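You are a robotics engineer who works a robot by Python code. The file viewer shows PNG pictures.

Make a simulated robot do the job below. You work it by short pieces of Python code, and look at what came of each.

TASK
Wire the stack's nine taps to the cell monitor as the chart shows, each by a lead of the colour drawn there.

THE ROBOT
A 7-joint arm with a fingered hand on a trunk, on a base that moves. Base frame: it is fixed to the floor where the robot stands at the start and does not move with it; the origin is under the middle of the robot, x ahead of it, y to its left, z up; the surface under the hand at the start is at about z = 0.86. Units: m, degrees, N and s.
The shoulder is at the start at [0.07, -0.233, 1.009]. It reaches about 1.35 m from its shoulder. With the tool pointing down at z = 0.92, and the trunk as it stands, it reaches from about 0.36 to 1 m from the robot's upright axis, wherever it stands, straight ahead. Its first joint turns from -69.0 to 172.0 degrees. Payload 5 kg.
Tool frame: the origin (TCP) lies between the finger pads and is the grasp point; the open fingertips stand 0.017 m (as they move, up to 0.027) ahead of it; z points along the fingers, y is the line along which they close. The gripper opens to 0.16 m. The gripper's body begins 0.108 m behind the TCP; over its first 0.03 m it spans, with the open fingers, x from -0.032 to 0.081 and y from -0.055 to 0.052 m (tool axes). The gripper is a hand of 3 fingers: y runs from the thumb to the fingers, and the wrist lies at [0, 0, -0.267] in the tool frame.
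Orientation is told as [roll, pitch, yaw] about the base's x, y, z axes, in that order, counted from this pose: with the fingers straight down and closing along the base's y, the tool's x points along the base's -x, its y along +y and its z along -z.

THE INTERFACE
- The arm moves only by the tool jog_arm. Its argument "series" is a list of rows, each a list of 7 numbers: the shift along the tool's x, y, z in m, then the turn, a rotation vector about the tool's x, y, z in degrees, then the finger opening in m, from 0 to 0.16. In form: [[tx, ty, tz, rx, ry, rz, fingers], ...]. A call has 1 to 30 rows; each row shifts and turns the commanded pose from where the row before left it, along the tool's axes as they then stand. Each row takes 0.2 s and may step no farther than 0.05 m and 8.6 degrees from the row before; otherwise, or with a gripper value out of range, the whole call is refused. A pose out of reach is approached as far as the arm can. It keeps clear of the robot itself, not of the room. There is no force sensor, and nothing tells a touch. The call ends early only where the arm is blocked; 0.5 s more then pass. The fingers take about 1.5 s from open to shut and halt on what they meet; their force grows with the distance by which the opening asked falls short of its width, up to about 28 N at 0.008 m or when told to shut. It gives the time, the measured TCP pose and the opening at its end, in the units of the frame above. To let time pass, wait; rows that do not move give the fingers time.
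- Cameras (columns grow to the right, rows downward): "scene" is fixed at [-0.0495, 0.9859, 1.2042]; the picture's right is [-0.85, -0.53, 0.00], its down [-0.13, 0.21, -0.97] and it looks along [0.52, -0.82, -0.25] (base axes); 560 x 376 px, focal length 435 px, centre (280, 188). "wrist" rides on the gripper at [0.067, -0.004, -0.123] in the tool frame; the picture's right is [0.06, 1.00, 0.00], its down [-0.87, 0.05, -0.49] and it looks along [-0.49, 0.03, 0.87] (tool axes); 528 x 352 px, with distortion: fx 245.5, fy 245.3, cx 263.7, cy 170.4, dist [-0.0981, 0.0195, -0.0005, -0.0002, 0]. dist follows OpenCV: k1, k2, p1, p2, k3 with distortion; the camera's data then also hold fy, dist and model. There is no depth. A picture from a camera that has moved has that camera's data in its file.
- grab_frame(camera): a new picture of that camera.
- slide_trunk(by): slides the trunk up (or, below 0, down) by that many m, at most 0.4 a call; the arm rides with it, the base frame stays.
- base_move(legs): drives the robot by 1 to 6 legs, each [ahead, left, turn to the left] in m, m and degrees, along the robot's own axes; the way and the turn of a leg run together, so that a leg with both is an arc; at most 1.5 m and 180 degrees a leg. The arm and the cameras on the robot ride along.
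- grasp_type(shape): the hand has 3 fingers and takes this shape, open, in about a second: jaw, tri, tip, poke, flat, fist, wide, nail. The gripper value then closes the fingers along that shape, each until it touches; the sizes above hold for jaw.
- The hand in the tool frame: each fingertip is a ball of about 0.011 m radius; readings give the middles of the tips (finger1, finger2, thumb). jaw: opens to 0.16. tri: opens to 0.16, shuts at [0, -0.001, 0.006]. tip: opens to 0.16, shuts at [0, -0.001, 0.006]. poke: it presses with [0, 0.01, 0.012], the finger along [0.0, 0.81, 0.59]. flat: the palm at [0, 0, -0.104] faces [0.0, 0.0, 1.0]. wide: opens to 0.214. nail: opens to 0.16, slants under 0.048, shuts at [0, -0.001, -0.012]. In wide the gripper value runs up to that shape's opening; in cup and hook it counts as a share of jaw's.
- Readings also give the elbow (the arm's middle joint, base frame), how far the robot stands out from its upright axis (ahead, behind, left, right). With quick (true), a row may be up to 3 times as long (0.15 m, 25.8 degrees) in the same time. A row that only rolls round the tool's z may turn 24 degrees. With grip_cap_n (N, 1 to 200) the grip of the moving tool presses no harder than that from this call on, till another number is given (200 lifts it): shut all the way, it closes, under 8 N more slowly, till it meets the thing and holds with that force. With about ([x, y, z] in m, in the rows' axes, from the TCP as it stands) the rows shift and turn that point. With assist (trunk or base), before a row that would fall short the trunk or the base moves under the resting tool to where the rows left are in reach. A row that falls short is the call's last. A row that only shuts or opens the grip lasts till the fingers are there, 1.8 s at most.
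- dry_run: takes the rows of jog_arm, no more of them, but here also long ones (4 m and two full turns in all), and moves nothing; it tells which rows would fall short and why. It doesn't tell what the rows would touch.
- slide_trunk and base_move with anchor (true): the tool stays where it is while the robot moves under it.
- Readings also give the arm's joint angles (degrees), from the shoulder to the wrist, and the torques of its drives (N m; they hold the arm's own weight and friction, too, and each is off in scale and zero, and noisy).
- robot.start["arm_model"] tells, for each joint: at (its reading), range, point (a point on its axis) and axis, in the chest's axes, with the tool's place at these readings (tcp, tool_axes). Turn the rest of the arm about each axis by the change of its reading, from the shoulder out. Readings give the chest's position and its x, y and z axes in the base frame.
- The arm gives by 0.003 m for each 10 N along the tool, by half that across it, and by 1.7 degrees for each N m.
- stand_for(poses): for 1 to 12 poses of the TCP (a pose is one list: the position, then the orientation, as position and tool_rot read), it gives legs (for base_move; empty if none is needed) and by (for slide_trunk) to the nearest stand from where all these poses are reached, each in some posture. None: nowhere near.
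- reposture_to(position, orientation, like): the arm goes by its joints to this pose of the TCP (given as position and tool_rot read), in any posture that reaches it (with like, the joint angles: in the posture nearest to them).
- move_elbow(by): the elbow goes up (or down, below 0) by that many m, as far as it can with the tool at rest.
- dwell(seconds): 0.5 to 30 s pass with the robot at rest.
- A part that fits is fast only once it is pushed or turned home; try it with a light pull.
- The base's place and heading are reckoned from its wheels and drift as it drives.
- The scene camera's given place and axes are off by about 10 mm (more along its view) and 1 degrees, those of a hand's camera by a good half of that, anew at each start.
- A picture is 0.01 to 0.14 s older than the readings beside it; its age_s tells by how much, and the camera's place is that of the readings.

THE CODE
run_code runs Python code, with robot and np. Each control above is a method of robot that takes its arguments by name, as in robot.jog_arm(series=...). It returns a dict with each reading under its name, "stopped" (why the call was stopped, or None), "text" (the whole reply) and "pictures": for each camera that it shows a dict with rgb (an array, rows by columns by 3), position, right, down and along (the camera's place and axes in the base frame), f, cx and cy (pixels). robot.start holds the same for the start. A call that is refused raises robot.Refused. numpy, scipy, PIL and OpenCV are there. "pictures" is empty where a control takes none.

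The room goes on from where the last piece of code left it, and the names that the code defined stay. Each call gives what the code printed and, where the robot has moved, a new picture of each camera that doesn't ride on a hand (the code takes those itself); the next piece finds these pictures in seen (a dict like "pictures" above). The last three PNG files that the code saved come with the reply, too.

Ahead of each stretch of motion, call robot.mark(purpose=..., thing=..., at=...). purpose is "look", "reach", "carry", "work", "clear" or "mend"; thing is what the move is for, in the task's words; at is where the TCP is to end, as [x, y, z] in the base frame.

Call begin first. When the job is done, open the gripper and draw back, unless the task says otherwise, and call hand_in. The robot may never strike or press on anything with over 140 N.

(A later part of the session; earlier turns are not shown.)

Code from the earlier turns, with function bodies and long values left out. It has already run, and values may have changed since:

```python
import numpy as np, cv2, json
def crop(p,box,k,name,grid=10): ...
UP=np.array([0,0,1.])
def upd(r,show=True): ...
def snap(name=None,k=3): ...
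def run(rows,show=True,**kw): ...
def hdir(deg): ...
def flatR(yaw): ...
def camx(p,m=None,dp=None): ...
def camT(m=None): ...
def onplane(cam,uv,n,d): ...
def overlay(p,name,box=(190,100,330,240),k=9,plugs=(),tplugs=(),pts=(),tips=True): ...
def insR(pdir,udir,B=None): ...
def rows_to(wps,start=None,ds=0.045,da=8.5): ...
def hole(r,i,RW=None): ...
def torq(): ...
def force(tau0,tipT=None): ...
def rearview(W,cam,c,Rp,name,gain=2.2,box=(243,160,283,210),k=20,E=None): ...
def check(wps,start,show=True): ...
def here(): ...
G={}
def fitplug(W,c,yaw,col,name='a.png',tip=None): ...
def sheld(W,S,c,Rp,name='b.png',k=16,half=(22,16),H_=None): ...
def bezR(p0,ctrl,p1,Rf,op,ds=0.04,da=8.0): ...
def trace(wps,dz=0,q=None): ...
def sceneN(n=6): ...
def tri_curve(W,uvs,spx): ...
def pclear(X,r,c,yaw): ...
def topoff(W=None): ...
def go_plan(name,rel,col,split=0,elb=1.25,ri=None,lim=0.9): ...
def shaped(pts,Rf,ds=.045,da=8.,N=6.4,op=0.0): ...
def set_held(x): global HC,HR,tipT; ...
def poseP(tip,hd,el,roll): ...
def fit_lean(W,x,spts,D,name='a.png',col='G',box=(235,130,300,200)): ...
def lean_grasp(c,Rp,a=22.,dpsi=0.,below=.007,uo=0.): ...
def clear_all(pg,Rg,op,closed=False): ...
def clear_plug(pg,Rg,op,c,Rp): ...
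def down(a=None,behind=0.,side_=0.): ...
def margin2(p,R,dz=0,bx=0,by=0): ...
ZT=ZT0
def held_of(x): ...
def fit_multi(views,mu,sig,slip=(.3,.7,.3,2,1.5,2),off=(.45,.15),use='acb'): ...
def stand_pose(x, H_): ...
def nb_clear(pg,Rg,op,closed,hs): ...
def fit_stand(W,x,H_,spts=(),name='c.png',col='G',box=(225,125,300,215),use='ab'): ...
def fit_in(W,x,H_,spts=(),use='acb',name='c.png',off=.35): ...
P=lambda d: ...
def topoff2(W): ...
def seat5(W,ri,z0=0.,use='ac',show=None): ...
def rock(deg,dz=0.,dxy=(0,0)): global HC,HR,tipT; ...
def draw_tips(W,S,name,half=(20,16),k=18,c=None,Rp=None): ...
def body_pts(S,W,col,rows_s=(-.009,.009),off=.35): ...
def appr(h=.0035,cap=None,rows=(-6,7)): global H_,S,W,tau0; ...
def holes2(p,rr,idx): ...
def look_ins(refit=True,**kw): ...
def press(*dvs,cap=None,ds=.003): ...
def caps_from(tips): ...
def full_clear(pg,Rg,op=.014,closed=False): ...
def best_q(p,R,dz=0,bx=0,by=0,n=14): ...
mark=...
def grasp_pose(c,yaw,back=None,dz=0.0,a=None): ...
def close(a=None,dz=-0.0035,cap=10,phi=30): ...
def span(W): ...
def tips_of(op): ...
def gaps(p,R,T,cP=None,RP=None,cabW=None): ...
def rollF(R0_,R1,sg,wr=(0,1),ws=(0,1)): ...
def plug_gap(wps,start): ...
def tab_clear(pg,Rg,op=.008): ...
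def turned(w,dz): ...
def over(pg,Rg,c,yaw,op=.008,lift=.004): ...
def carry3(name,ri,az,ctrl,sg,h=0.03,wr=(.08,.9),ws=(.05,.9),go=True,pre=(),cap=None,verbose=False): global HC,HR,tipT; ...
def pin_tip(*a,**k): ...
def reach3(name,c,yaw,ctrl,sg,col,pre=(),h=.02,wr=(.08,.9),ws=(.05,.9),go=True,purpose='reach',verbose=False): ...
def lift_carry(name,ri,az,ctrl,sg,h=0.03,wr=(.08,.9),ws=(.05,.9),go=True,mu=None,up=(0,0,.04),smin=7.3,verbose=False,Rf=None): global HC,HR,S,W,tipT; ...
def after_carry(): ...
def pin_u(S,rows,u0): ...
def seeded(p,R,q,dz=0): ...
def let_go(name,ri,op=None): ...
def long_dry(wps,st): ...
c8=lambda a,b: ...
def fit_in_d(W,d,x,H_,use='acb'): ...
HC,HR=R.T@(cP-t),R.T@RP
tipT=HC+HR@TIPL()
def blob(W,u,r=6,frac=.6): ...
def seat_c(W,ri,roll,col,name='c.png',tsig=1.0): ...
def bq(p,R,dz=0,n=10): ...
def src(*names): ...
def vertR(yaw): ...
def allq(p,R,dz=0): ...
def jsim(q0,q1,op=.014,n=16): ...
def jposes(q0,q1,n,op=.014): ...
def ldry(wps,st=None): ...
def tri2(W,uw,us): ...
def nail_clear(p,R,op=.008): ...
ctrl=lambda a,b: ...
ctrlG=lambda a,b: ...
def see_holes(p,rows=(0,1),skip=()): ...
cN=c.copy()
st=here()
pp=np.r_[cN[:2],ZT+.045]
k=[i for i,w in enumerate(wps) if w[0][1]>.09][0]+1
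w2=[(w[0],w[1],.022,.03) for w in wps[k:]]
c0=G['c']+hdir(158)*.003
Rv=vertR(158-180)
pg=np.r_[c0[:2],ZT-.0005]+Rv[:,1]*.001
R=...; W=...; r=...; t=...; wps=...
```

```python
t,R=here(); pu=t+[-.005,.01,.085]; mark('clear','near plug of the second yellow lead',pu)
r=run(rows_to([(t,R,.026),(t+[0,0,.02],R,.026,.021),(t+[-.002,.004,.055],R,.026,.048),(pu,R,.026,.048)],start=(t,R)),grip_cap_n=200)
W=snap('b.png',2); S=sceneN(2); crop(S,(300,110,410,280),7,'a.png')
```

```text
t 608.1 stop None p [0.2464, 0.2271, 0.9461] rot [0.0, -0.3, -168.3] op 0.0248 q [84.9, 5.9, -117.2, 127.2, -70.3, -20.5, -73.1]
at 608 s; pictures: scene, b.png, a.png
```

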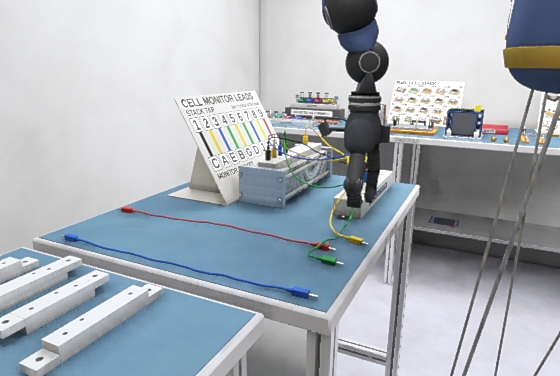

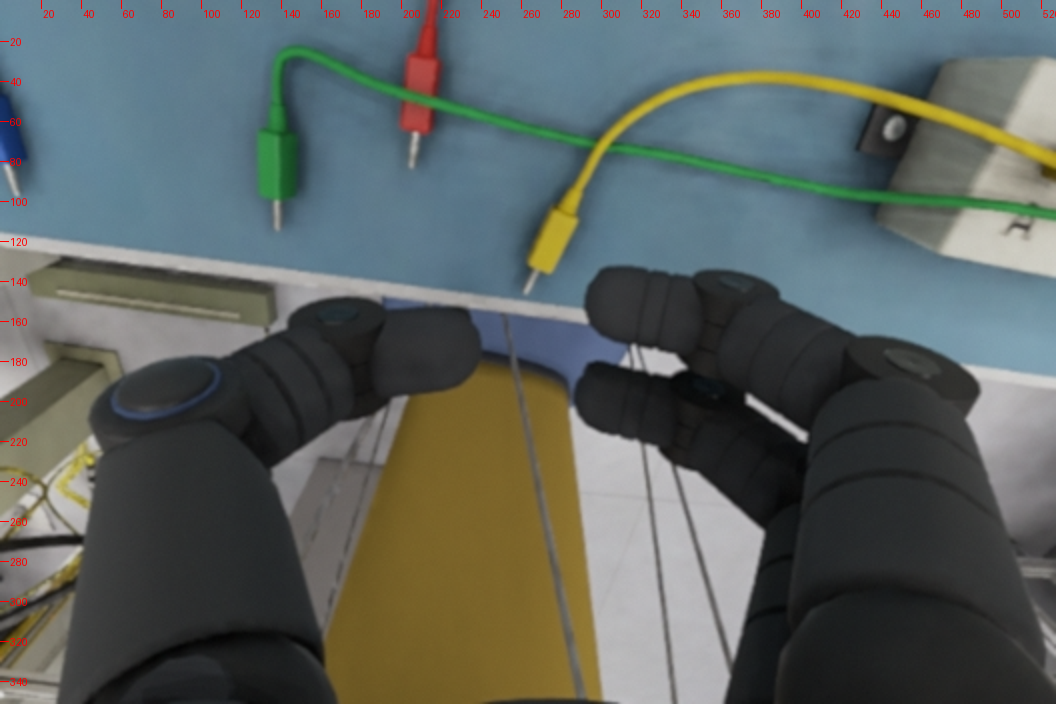

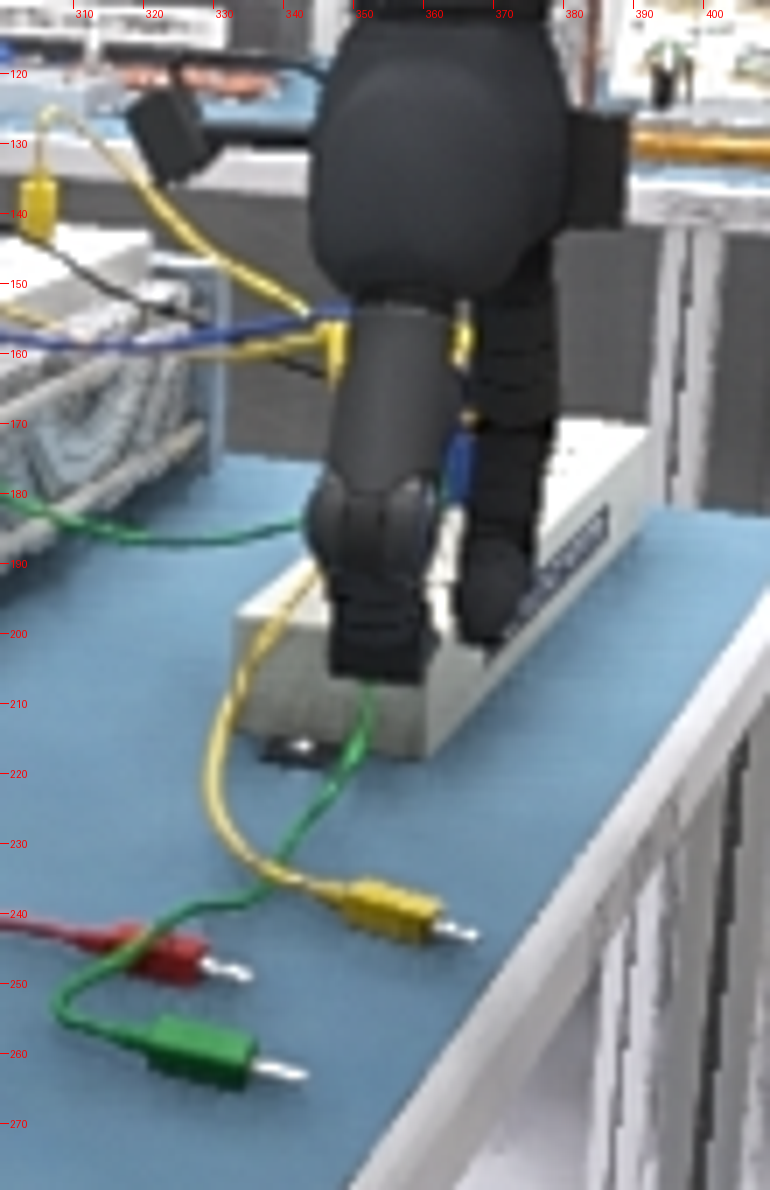

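```python
C=camx(W); a_,b_=onplane(C,[(283,104),(262,146)],UP,ZT+.0057); d=b_-a_; d/=np.linalg.norm(d); G['col']='Y'; fitplug(W,b_-d*.0295,np.degrees(np.arctan2(d[1],d[0])),'Y','c.png'); cN,yN=G['c'].copy(),G['yaw']%360
for a in(29,31):
    p_,R_=grasp_pose(cN,yN,a=a); print(a,full_clear(p_,R_),bq(p_,R_),(p_-R_[:,2]*.267).round(3)); G_=check([(p_,R_,.014)],(p_+[0,0,.01],R_))
tri_curve(W,[(300,72),(330,46),(380,38),(440,47),(500,70)],[(341,235.5),(334,232),(330,225),(330,215),(334,205),(340,196),(345,190)])
```

```text
plug [0.2519 0.2168 0.8663] 170.8 59 rms 0.51 tip [262.2289 146.4399]
29 {'stack': 16, 'mon': 57, 'chart': 119, 'plugs': 48} (22, [74, 12, -121, 87, -62, 46, 50]) [0.49  0.173 1.006]
{'stack': (0.029, 'j6'), 'mon': (0.057, 'palm'), 'chart': (0.118, 'j5'), 'table': (0.0, 'thP')} ik 0.0 [  64.   15. -106.   84.  -80.   37.   43.]
31 {'stack': 22, 'mon': 58, 'chart': 127, 'plugs': 53} (22, [74, 13, -120, 89, -62, 43, 51]) [0.485 0.174 1.014]
{'stack': (0.035, 'j6'), 'mon': (0.058, 'thP'), 'chart': (0.126, 'j5'), 'table': (0.003, 'thP')} ik 0.0 [  64.   16. -105.   86.  -79.   35.   44.]
(300, 72) [-0.242 -0.168  0.932] 0.1
(330, 46) [-0.226 -0.141  0.875] 0.0
(380, 38) [-0.214 -0.111  0.889] 0.1
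(440, 47) [-0.204 -0.008  0.804] 0.1
(500, 70) [-0.218 -0.041  0.92 ] 0.1
at 608 s; pictures: c.png
```

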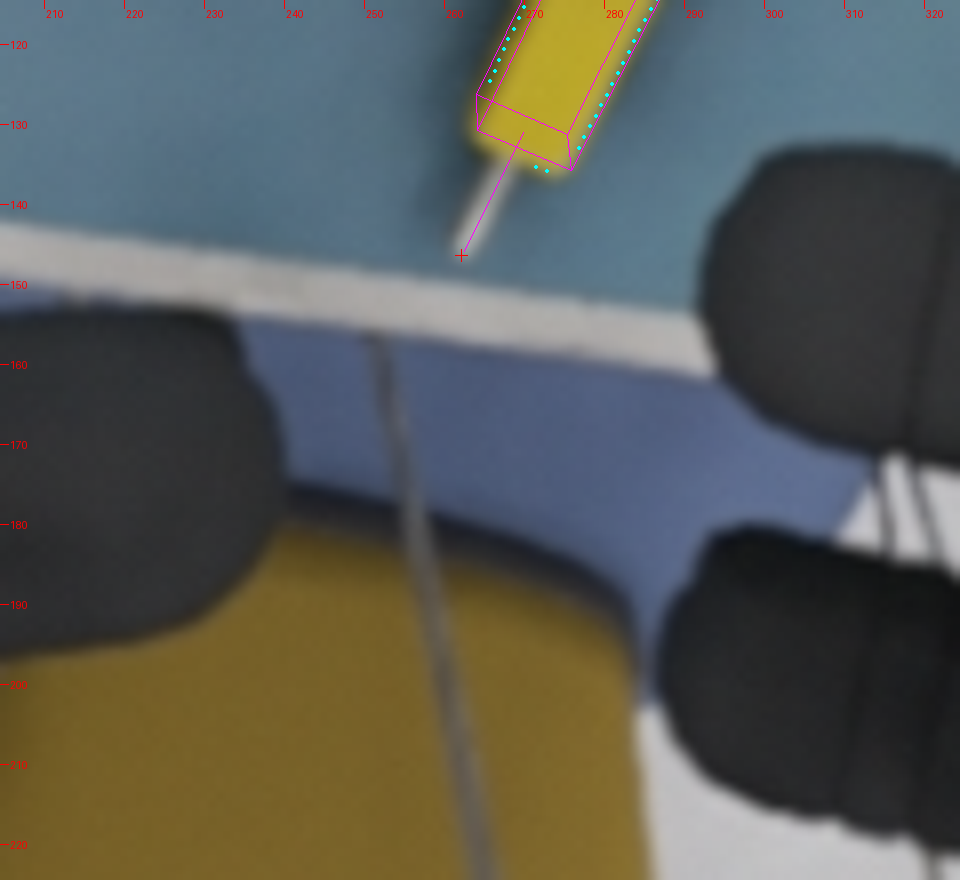

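```python
ctrl=lambda a,b:[a+[.0,.01,.04],b+[.035,.02,.08]]
mark('reach','near plug of the second yellow lead',grasp_pose(cN,yN)[0])
reach3('x',cN,yN,ctrl,+1,'Y',wr=(0,.85),ws=(.1,.9),go=False)
r=upd(robot.grasp_type(shape='jaw')); W=snap()
W=reach3('near plug of the second yellow lead',cN,yN,ctrl,+1,'Y',wr=(0,.85),ws=(.1,.9),h=.028); S=sceneN(2); crop(S,(230,110,400,280),6,'c.png')
```

```text
{'stack': (0.038, 'j6'), 'mon': (0.05, 'thP'), 'chart': (0.132, 'j5'), 'table': (0.02, 'thP')} ik 0.0 [  73.   14. -116.   88.  -68.   45.   48.]
plug gap (0.041, 23) at grasp {'stack': 16, 'mon': 57, 'chart': 119, 'plugs': 48}
24 every row is in reach
t 609.0 stop None p [0.2452, 0.2279, 0.9458] rot [-0.1, -0.4, -168.2] op 0.1577 q [84.9, 5.8, -117.3, 127.1, -70.3, -20.4, -73.1]
{'stack': (0.043, 'j6'), 'mon': (0.046, 'thP'), 'chart': (0.133, 'j6'), 'table': (0.028, 'thP')} ik 0.0 [  74.   14. -117.   88.  -68.   45.   48.]
plug gap (0.039, 23) at grasp {'stack': 16, 'mon': 57, 'chart': 119, 'plugs': 48}
24 every row is in reach
t 614.3 stop None p [0.2739, 0.2006, 0.9051] rot [43.7, 47.7, 42.6] op 0.0135 q [71.8, 15.2, -113.6, 88.1, -70.9, 43.3, 47.0]
plug [0.2522 0.2179 0.8663] 170.2 53 rms 0.6 tip [271.8134 141.7212]
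at 614 s; pictures: scene, b.png, a.png, c.png
```

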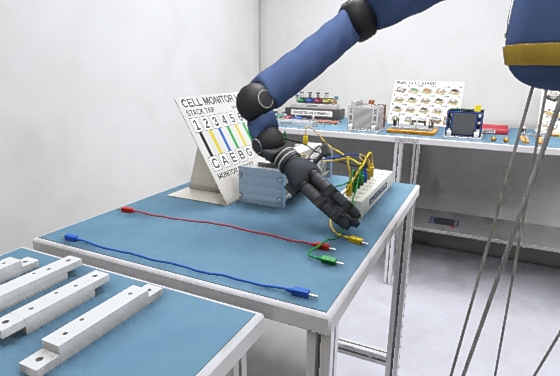

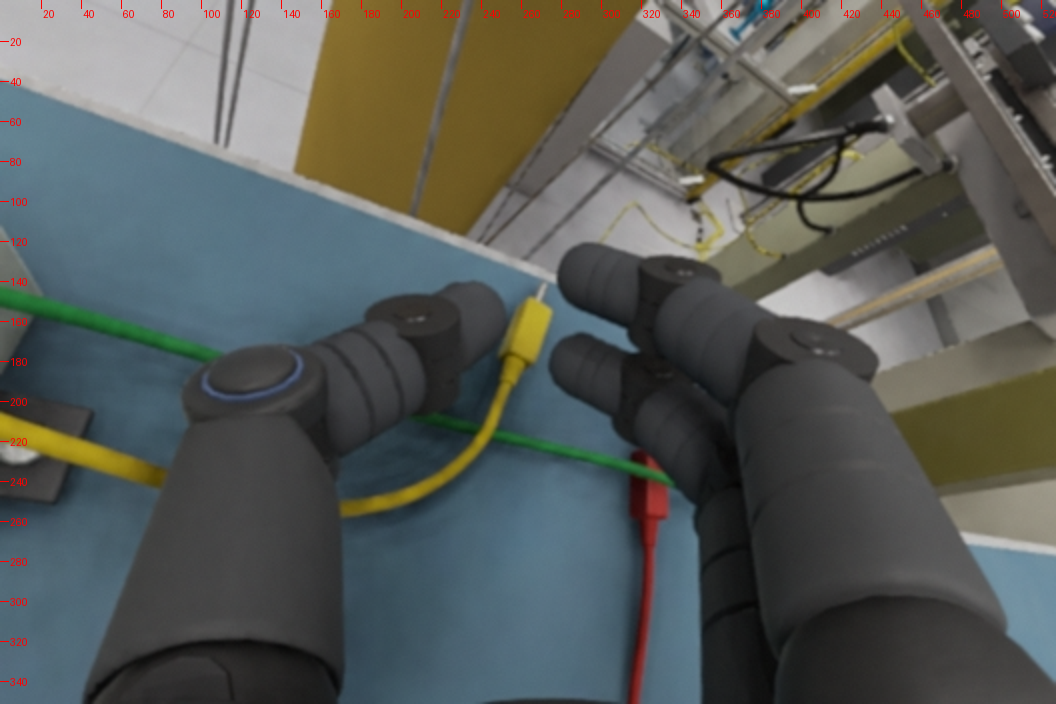

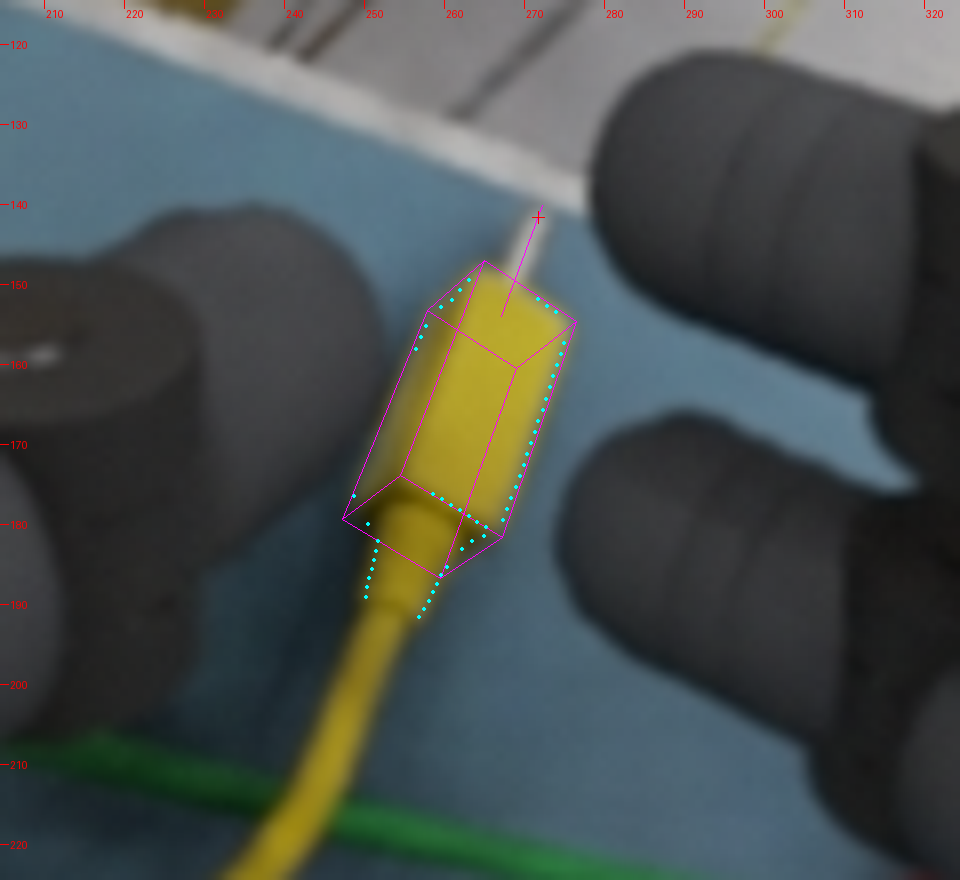

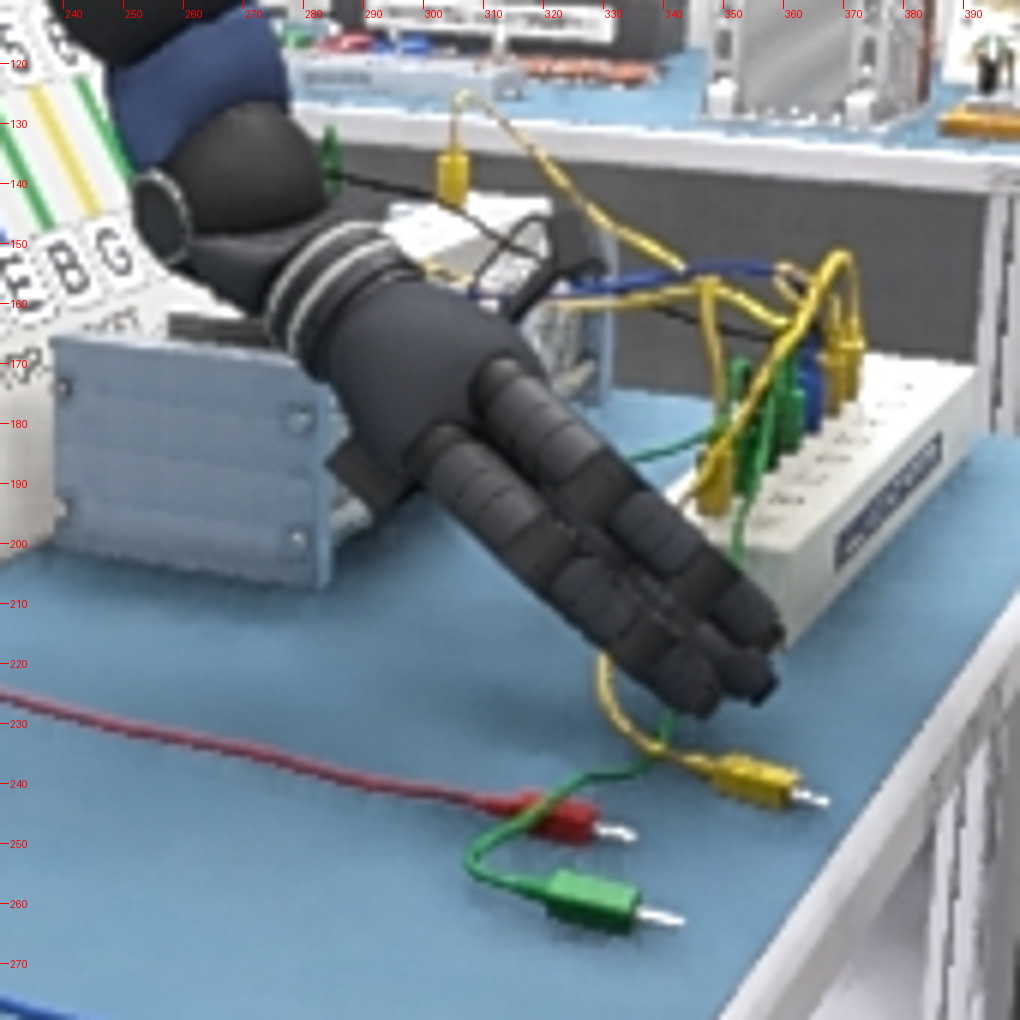

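```python
pg,Rg=grasp_pose(G['c'],G['yaw']); G['hc'],G['hR']=Rg.T@(G['c']-pg),Rg.T@flatR(G['yaw']); set_held(np.array([1,0,-2.5,-4,-1,2.]))
Ri=insR(HR[:,0],hdir(-118)); pS=hole(0,4)+[0,0,.03]-Ri@tipT; print(full_clear(pS-[0,0,.046],Ri,.004))
a=pg+[0,0,.035]
ctrl5=lambda a,b:[a+[.01,-.01,.17],np.array([.42,.14,1.25]),b+[-.01,.02,.20]]
wps=bezR(a,ctrl5(a,pS),pS,rollF(Rg,Ri,0,(.08,.9),(.05,.8)),0.0,da=8.3)
q=trace(wps); check(wps,(a,Rg)); d=ldry([(pg,Rg,.01),(a,Rg,0.)]+wps); print(len(wps),d)
print([round(np.linalg.norm(w[0]+w[1]@(HC-HR[:,0]*.025)-hole(1,6)-[0,0,.04]),3) for w in wps])
if 'every row' in d: down()
```

```text
{'stack': -4, 'mon': 149, 'chart': 97, 'plugs': 16}
[0.26 0.21 0.93] [  73.   16. -113.   92.  -70.   43.   51.] el [ 0.44 -0.2   1.34] 0.0
[0.27 0.21 0.97] [  75.   19. -110.   98.  -68.   41.   55.] el [ 0.44 -0.23  1.37] 0.0
[0.28 0.2  1.  ] [  78.   23. -109.  104.  -65.   37.   54.] el [ 0.44 -0.26  1.4 ] 0.0
[0.29 0.19 1.03] [  81.   26. -107.  108.  -63.   34.   52.] el [ 0.43 -0.29  1.43] 0.0
[0.31 0.18 1.06] [  84.   30. -106.  112.  -61.   32.   49.] el [ 0.42 -0.32  1.46] 0.0
[0.33 0.17 1.09] [  87.   33. -105.  116.  -60.   29.   45.] el [ 0.41 -0.35  1.48] 0.0
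[0.35 0.15 1.12] [  90.   36. -104.  118.  -60.   27.   40.] el [ 0.4  -0.38  1.51] 0.0
[0.37 0.14 1.14] [  92.   39. -103.  120.  -59.   24.   34.] el [ 0.38 -0.4   1.53] 0.0
[0.39 0.12 1.16] [  94.   42. -102.  121.  -59.   22.   28.] el [ 0.36 -0.43  1.54] 0.0
[0.42 0.1  1.17] [  96.   46. -102.  122.  -59.   19.   21.] el [ 0.34 -0.45  1.55] 0.0
[0.44 0.07 1.18] [  97.   49. -101.  123.  -58.   16.   13.] el [ 0.32 -0.47  1.56] 0.0
[0.47 0.05 1.18] [  97.   52. -101.  123.  -58.   13.    5.] el [ 0.29 -0.5   1.56] 0.0
[0.49 0.02 1.18] [  96.   55. -101.  123.  -56.    9.   -4.] el [ 0.27 -0.52  1.55] 0.0
[ 0.52 -0.    1.17] [  95.   58. -101.  122.  -54.    4.  -13.] el [ 0.25 -0.53  1.54] 0.0
[ 0.54 -0.03  1.15] [  92.   61. -101.  122.  -50.   -1.  -23.] el [ 0.23 -0.55  1.52] 0.0
[ 0.56 -0.05  1.13] [  89.   62. -101.  119.  -49.   -0.  -34.] el [ 0.22 -0.55  1.51] 0.0
[ 0.57 -0.06  1.09] [  86.   62. -101.  116.  -47.   -0.  -43.] el [ 0.22 -0.55  1.49] 0.0
[ 0.57 -0.07  1.06] [  83.   61. -101.  113.  -45.   -1.  -46.] el [ 0.22 -0.55  1.47] 0.0
[ 0.57 -0.08  1.04] [  80.   61. -100.  112.  -44.   -1.  -48.] el [ 0.22 -0.55  1.46] 0.0
{'stack': (0.043, 'f1'), 'mon': (0.068, 'thP'), 'chart': (0.118, 'th'), 'table': (0.058, 'thP')} ik 0.0 [ 77.  61. -95. 112. -46.  -2. -48.]
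19 every row is in reach
[np.float64(0.384), np.float64(0.377), np.float64(0.373), np.float64(0.37), np.float64(0.368), np.float64(0.366), np.float64(0.365), np.float64(0.364), np.float64(0.363), np.float64(0.362), np.float64(0.359), np.float64(0.354), np.float64(0.347), np.float64(0.336), np.float64(0.322), np.float64(0.303), np.float64(0.283), np.float64(0.264), np.float64(0.256)]
plug [0.2515 0.2194 0.8663] 165.9 58 rms 1.2 tip [277.6085 138.6247]
err (p,s,u) [-0.6  1.9  0.4] F 1.3
at 616 s; pictures: scene, a.png
```

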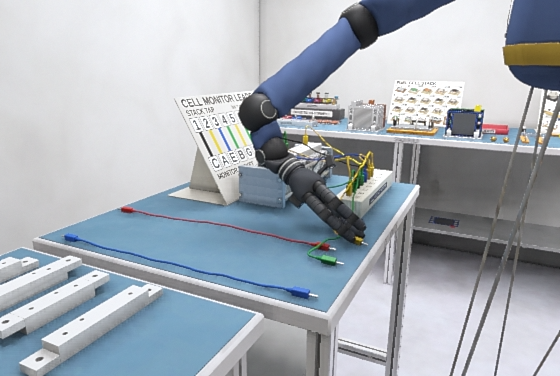

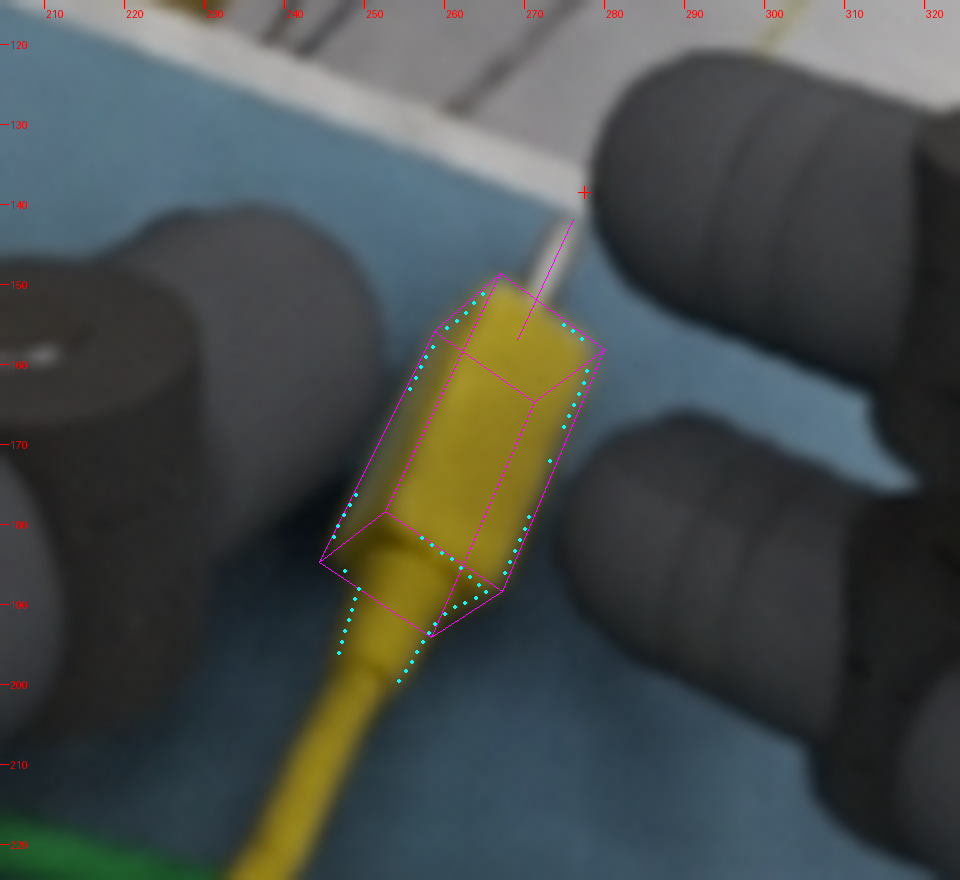

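```python
G['notip']=True; fitplug(G['W'],G['c'],G['yaw'],'Y','c.png'); G['notip']=False
close(phi=32); print(span(G['Wc'])); overlay(G['Wc'],'a.png',box=(205,115,325,225),k=8,tips=False)
```

```text
plug [0.2516 0.2193 0.8663] 166.0 59 rms 0.34 tip None
closed 0.009 [ 0.0149  0.0085  0.0044 -0.0144  0.0156  0.0057 -0.0004 -0.0111  0.002 ] gap 30.4 F 28.2 h f1 f2 th [30.1 10.9 10.9] unmoved plug (p,s,u) [  9.4  -5.3 -11.5]
tips from the plug [[2.8, 5.8, 24.4], [-6.3, -15.7, 5.2], [-10.7, 14.4, 5.2]]
([264.85, 273.83], 8.98)
at 617 s; pictures: scene, c.png, a.png
```

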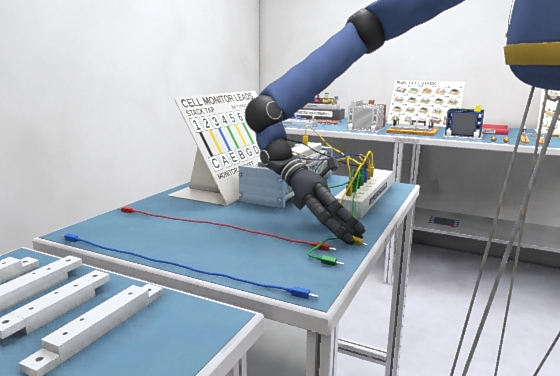

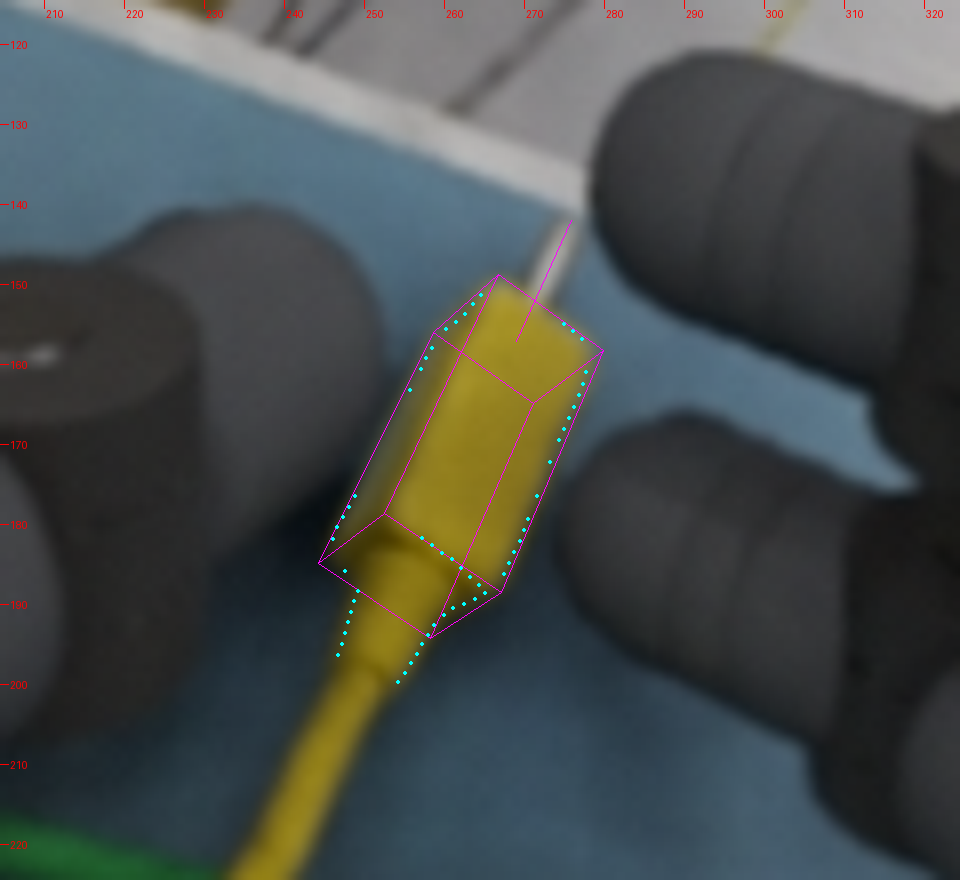

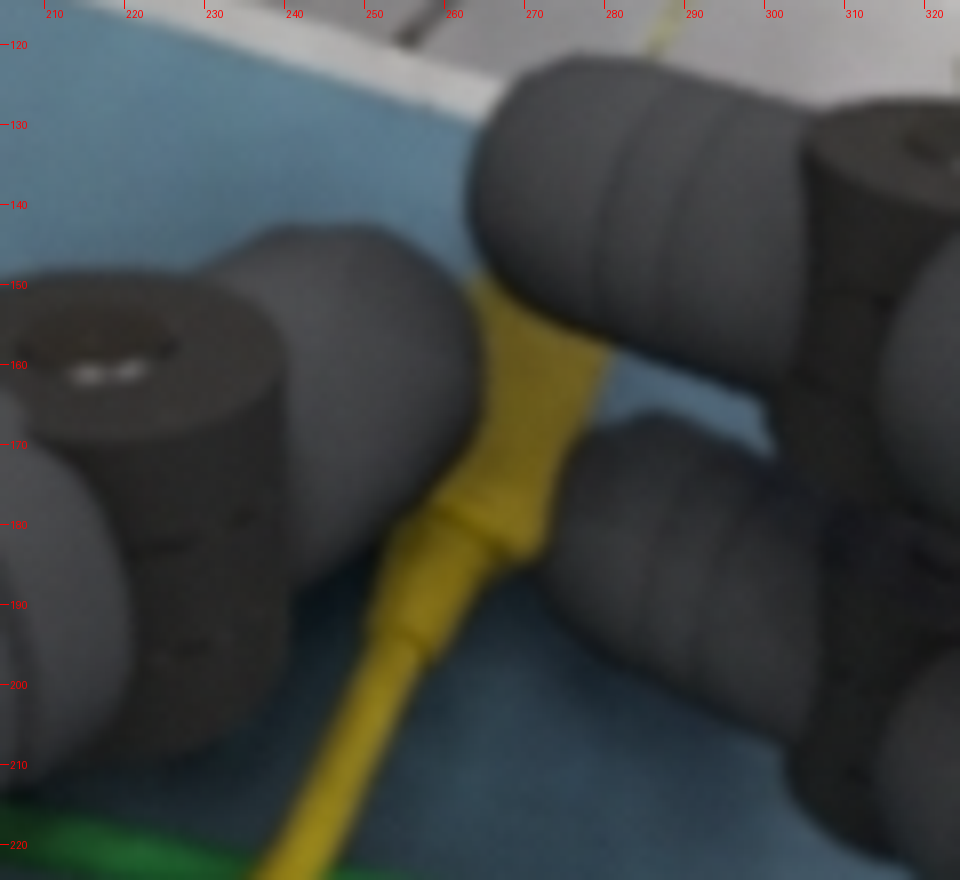

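```python
if lift_carry('yellow lead into tap 5',(0,4),-118,ctrl5,0,mu=np.array([1.5,0,-2.5,-4,-1,0.]),wr=(.08,.9),ws=(.05,.8)) is not None: after_carry()
```

```text
{'stack': (0.044, 'f1'), 'mon': (0.066, 'thP'), 'chart': (0.119, 'th'), 'table': (0.06, 'thP')} ik 0.0 [ 77.  62. -95. 113. -46.  -4. -49.]
plug gap (0.031, 18)
22 every row is in reach
lifted ([261.66, 272.71], 11.05) 0.0068
t 622.3 stop None p [0.5759, -0.0776, 1.0403] rot [-18.2, -26.7, 98.6] op 0.0021 q [83.7, 61.0, -104.3, 113.1, -41.8, -3.0, -47.4]
[ 0.0144  0.0073  0.0062 -0.0153  0.0145  0.007  -0.0006 -0.0106  0.0039]
span ([264.53, 272.19], 7.66)
holes [(0, 4), (0, 5)] dp [ 0.44 -0.04 -0.3  -0.   -0.    0.  ] res 0.1
scene tip [290.11 140.19] root [290.16 134.6 ]
at 622 s; pictures: scene, a.png, b.png, c.png
```

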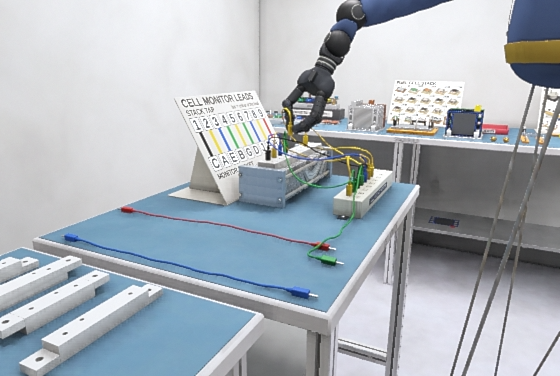

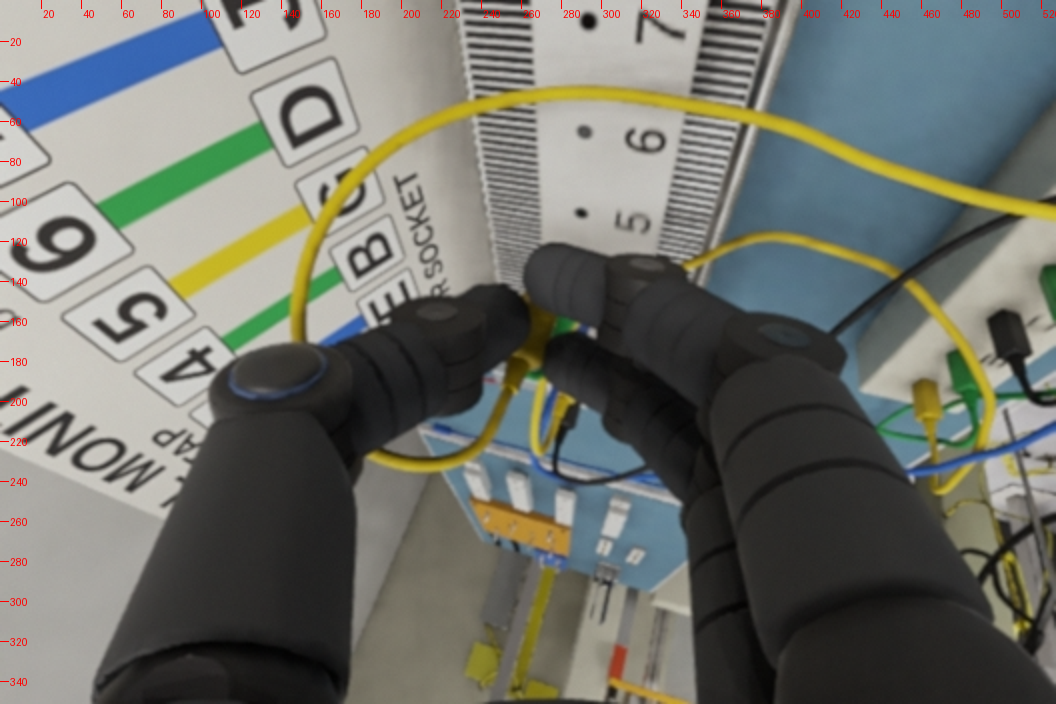

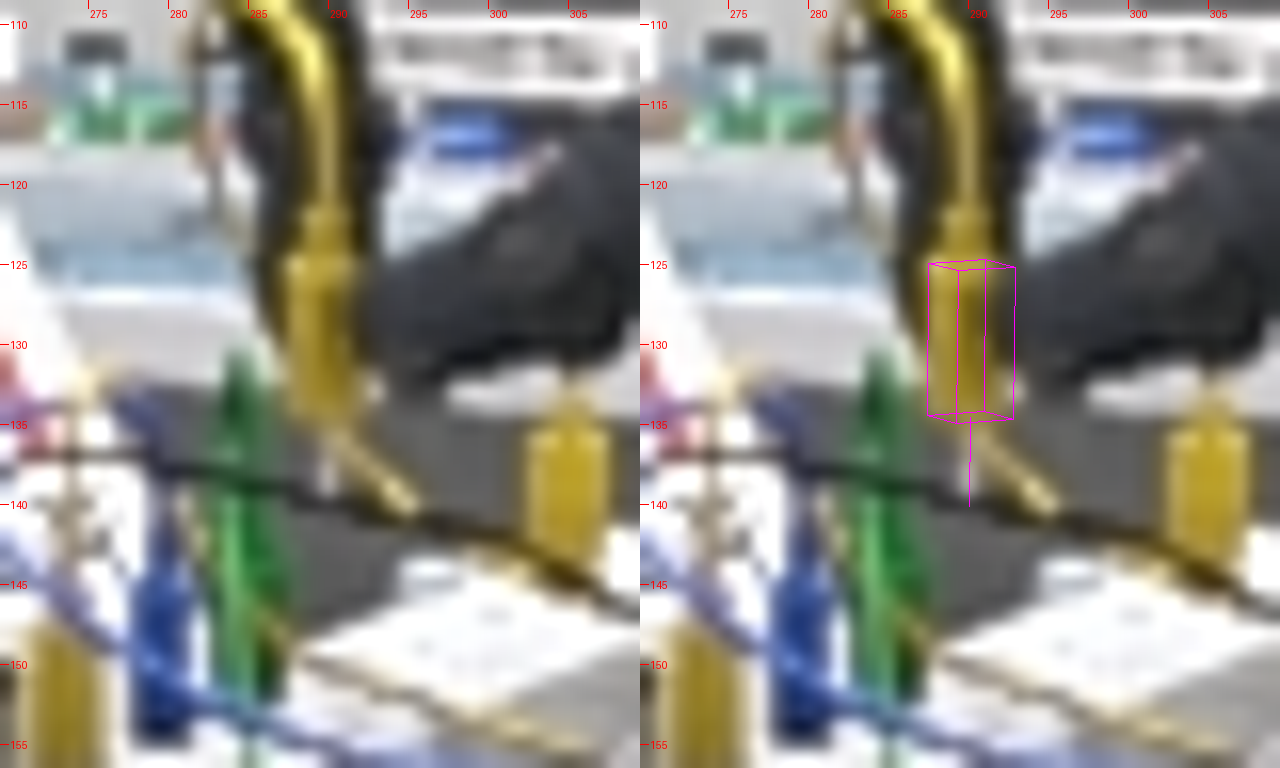

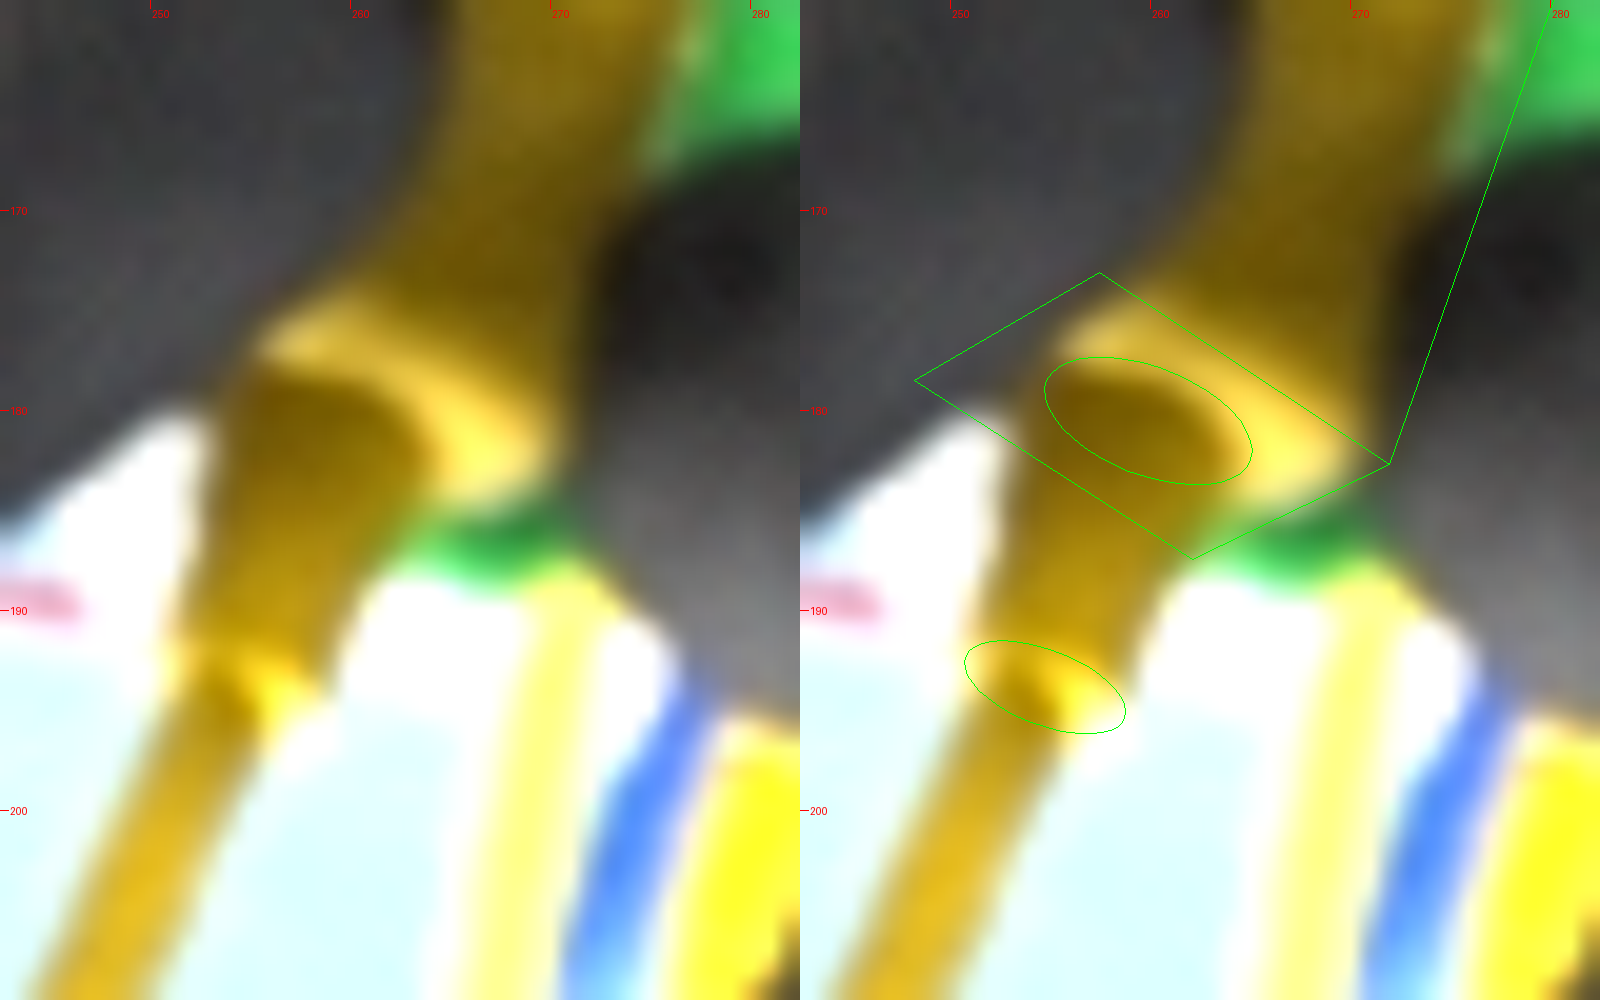

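```python
W1_=W; f=S['f32']; print(np.arange(286,295))
for v in range(124,142): print(v,((f[v,286:295,0]+f[v,286:295,1])/2-f[v,286:295,2]).round().astype(int),f[v,286:295,2].round().astype(int))
print(pin_u(S,[137,138,139],290))
tri_curve(W,[(240,52),(290,46),(340,52),(400,67)],[(284,122),(286,130),(290,135),(295,140),(302,144),(312,149),(325,152),(345,153)])
```

```text
[286 287 288 289 290 291 292 293 294]
124 [ 15  29  63  95 102  77  36   4 -10] [ 55  30  41  52  42  44  20  78 188]
125 [ 15  42  80 106 104  77  38   6  -7] [ 38  52 113  68  68  80  60  72 106]
126 [ 14  49  89 109 100  70  32   4  -7] [44 40 78 63 54 62 59 68 76]
127 [ 16  52  90 105  91  59  24   1  -6] [53 29 60 45 22 41 46 60 70]
128 [ 17  51  88 101  85  52  19  -1  -6] [78 30 69 49 21 34 40 59 66]
129 [ 16  47  84 100  87  55  22   2  -4] [124  38  70  51  22  32  34  54  62]
130 [14 41 78 99 92 64 30  7 -1] [199  81  67  48  22  43  27  48  63]
131 [14 36 73 98 96 73 40 14  2] [202 132  74  47  23  37  36  54  64]
132 [16 36 70 97 99 80 49 18  5] [177 148  82  48  31  36  78 106  70]
133 [19 38 69 94 98 83 52 21  5] [107  92  80  52  38  46  89 154  86]
134 [20 33 58 80 86 76 49 20  4] [77 78 86 65 62 62 84 98 89]
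135 [16 22 35 50 62 62 43 18  4] [77 76 74 72 82 82 70 78 92]
136 [12 10 13 22 38 50 42 22  7] [ 79  83  78  86 114 116  78  72  86]
137 [10  5  3  6 22 41 47 36 20] [ 82  88  86  94 127 110 110  84  74]
138 [ 8  3 -1  0 12 29 44 48 40] [ 76  88  90 108 158  97  88 110  94]
139 [ 8  4  0  0  4 15 31 48 54] [ 38  50  56  92 151  88  60  70 152]
140 [12  6  1  0  0  5 16 33 48] [70 82 56 55 68 48 34 34 96]
141 [15  8  3  0  0  2  6 15 26] [72 90 92 96 88 80 48 34 34]
[290.18 289.93 289.96]
(240, 52) [0.023 0.204 1.   ] 0.0
(290, 46) [-0.002  0.202  0.986] 0.1
(340, 52) [-0.03   0.197  0.976] 0.1
(400, 67) [-0.067  0.19   0.969] 0.1
at 622 s; pictures: none, as the robot has not moved
```

```python
sp1=[(-.011,(289.5,125.3),(.25,9)),(.009,(289.72,132.7),(.15,9)),(.024,(289.95,138.5),(.12,9)),(.0135,(289.8,134.7),(9,.35))]
mu5=np.array([1.5,0,-2.5,-4,-1,0.])
for use in('abr','acr','acrb'): fit_multi([(W,sp1)],mu5,[1.5,1.5,1.5,6,4,4],off=(.05,.1),use=use)
sheld(W,S,HC,HR,half=(14,18),k=22); rearview(W,camT(),HC,HR,'c.png',2.0)
```

```text
[[ 2.1  0.3 -3.8 -4.5 -3.1  1.8]] off 0.02 tip-hole [ 2.53 -1.09 29.95] +- [1.  1.7 0.6]
[[ 2.   0.2 -3.8 -4.7 -3.8  2.9]] off 0.02 tip-hole [ 2.87 -1.72 30.1 ] +- [0.8 1.6 0.6]
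[[ 1.9  0.3 -3.5 -4.  -2.9  2.4]] off 0.02 tip-hole [ 2.81 -1.36 30.13] +- [0.8 1.6 0.6]
scene tip [289.83 140.2 ] root [289.84 134.68]
at 622 s; pictures: b.png, c.png
```

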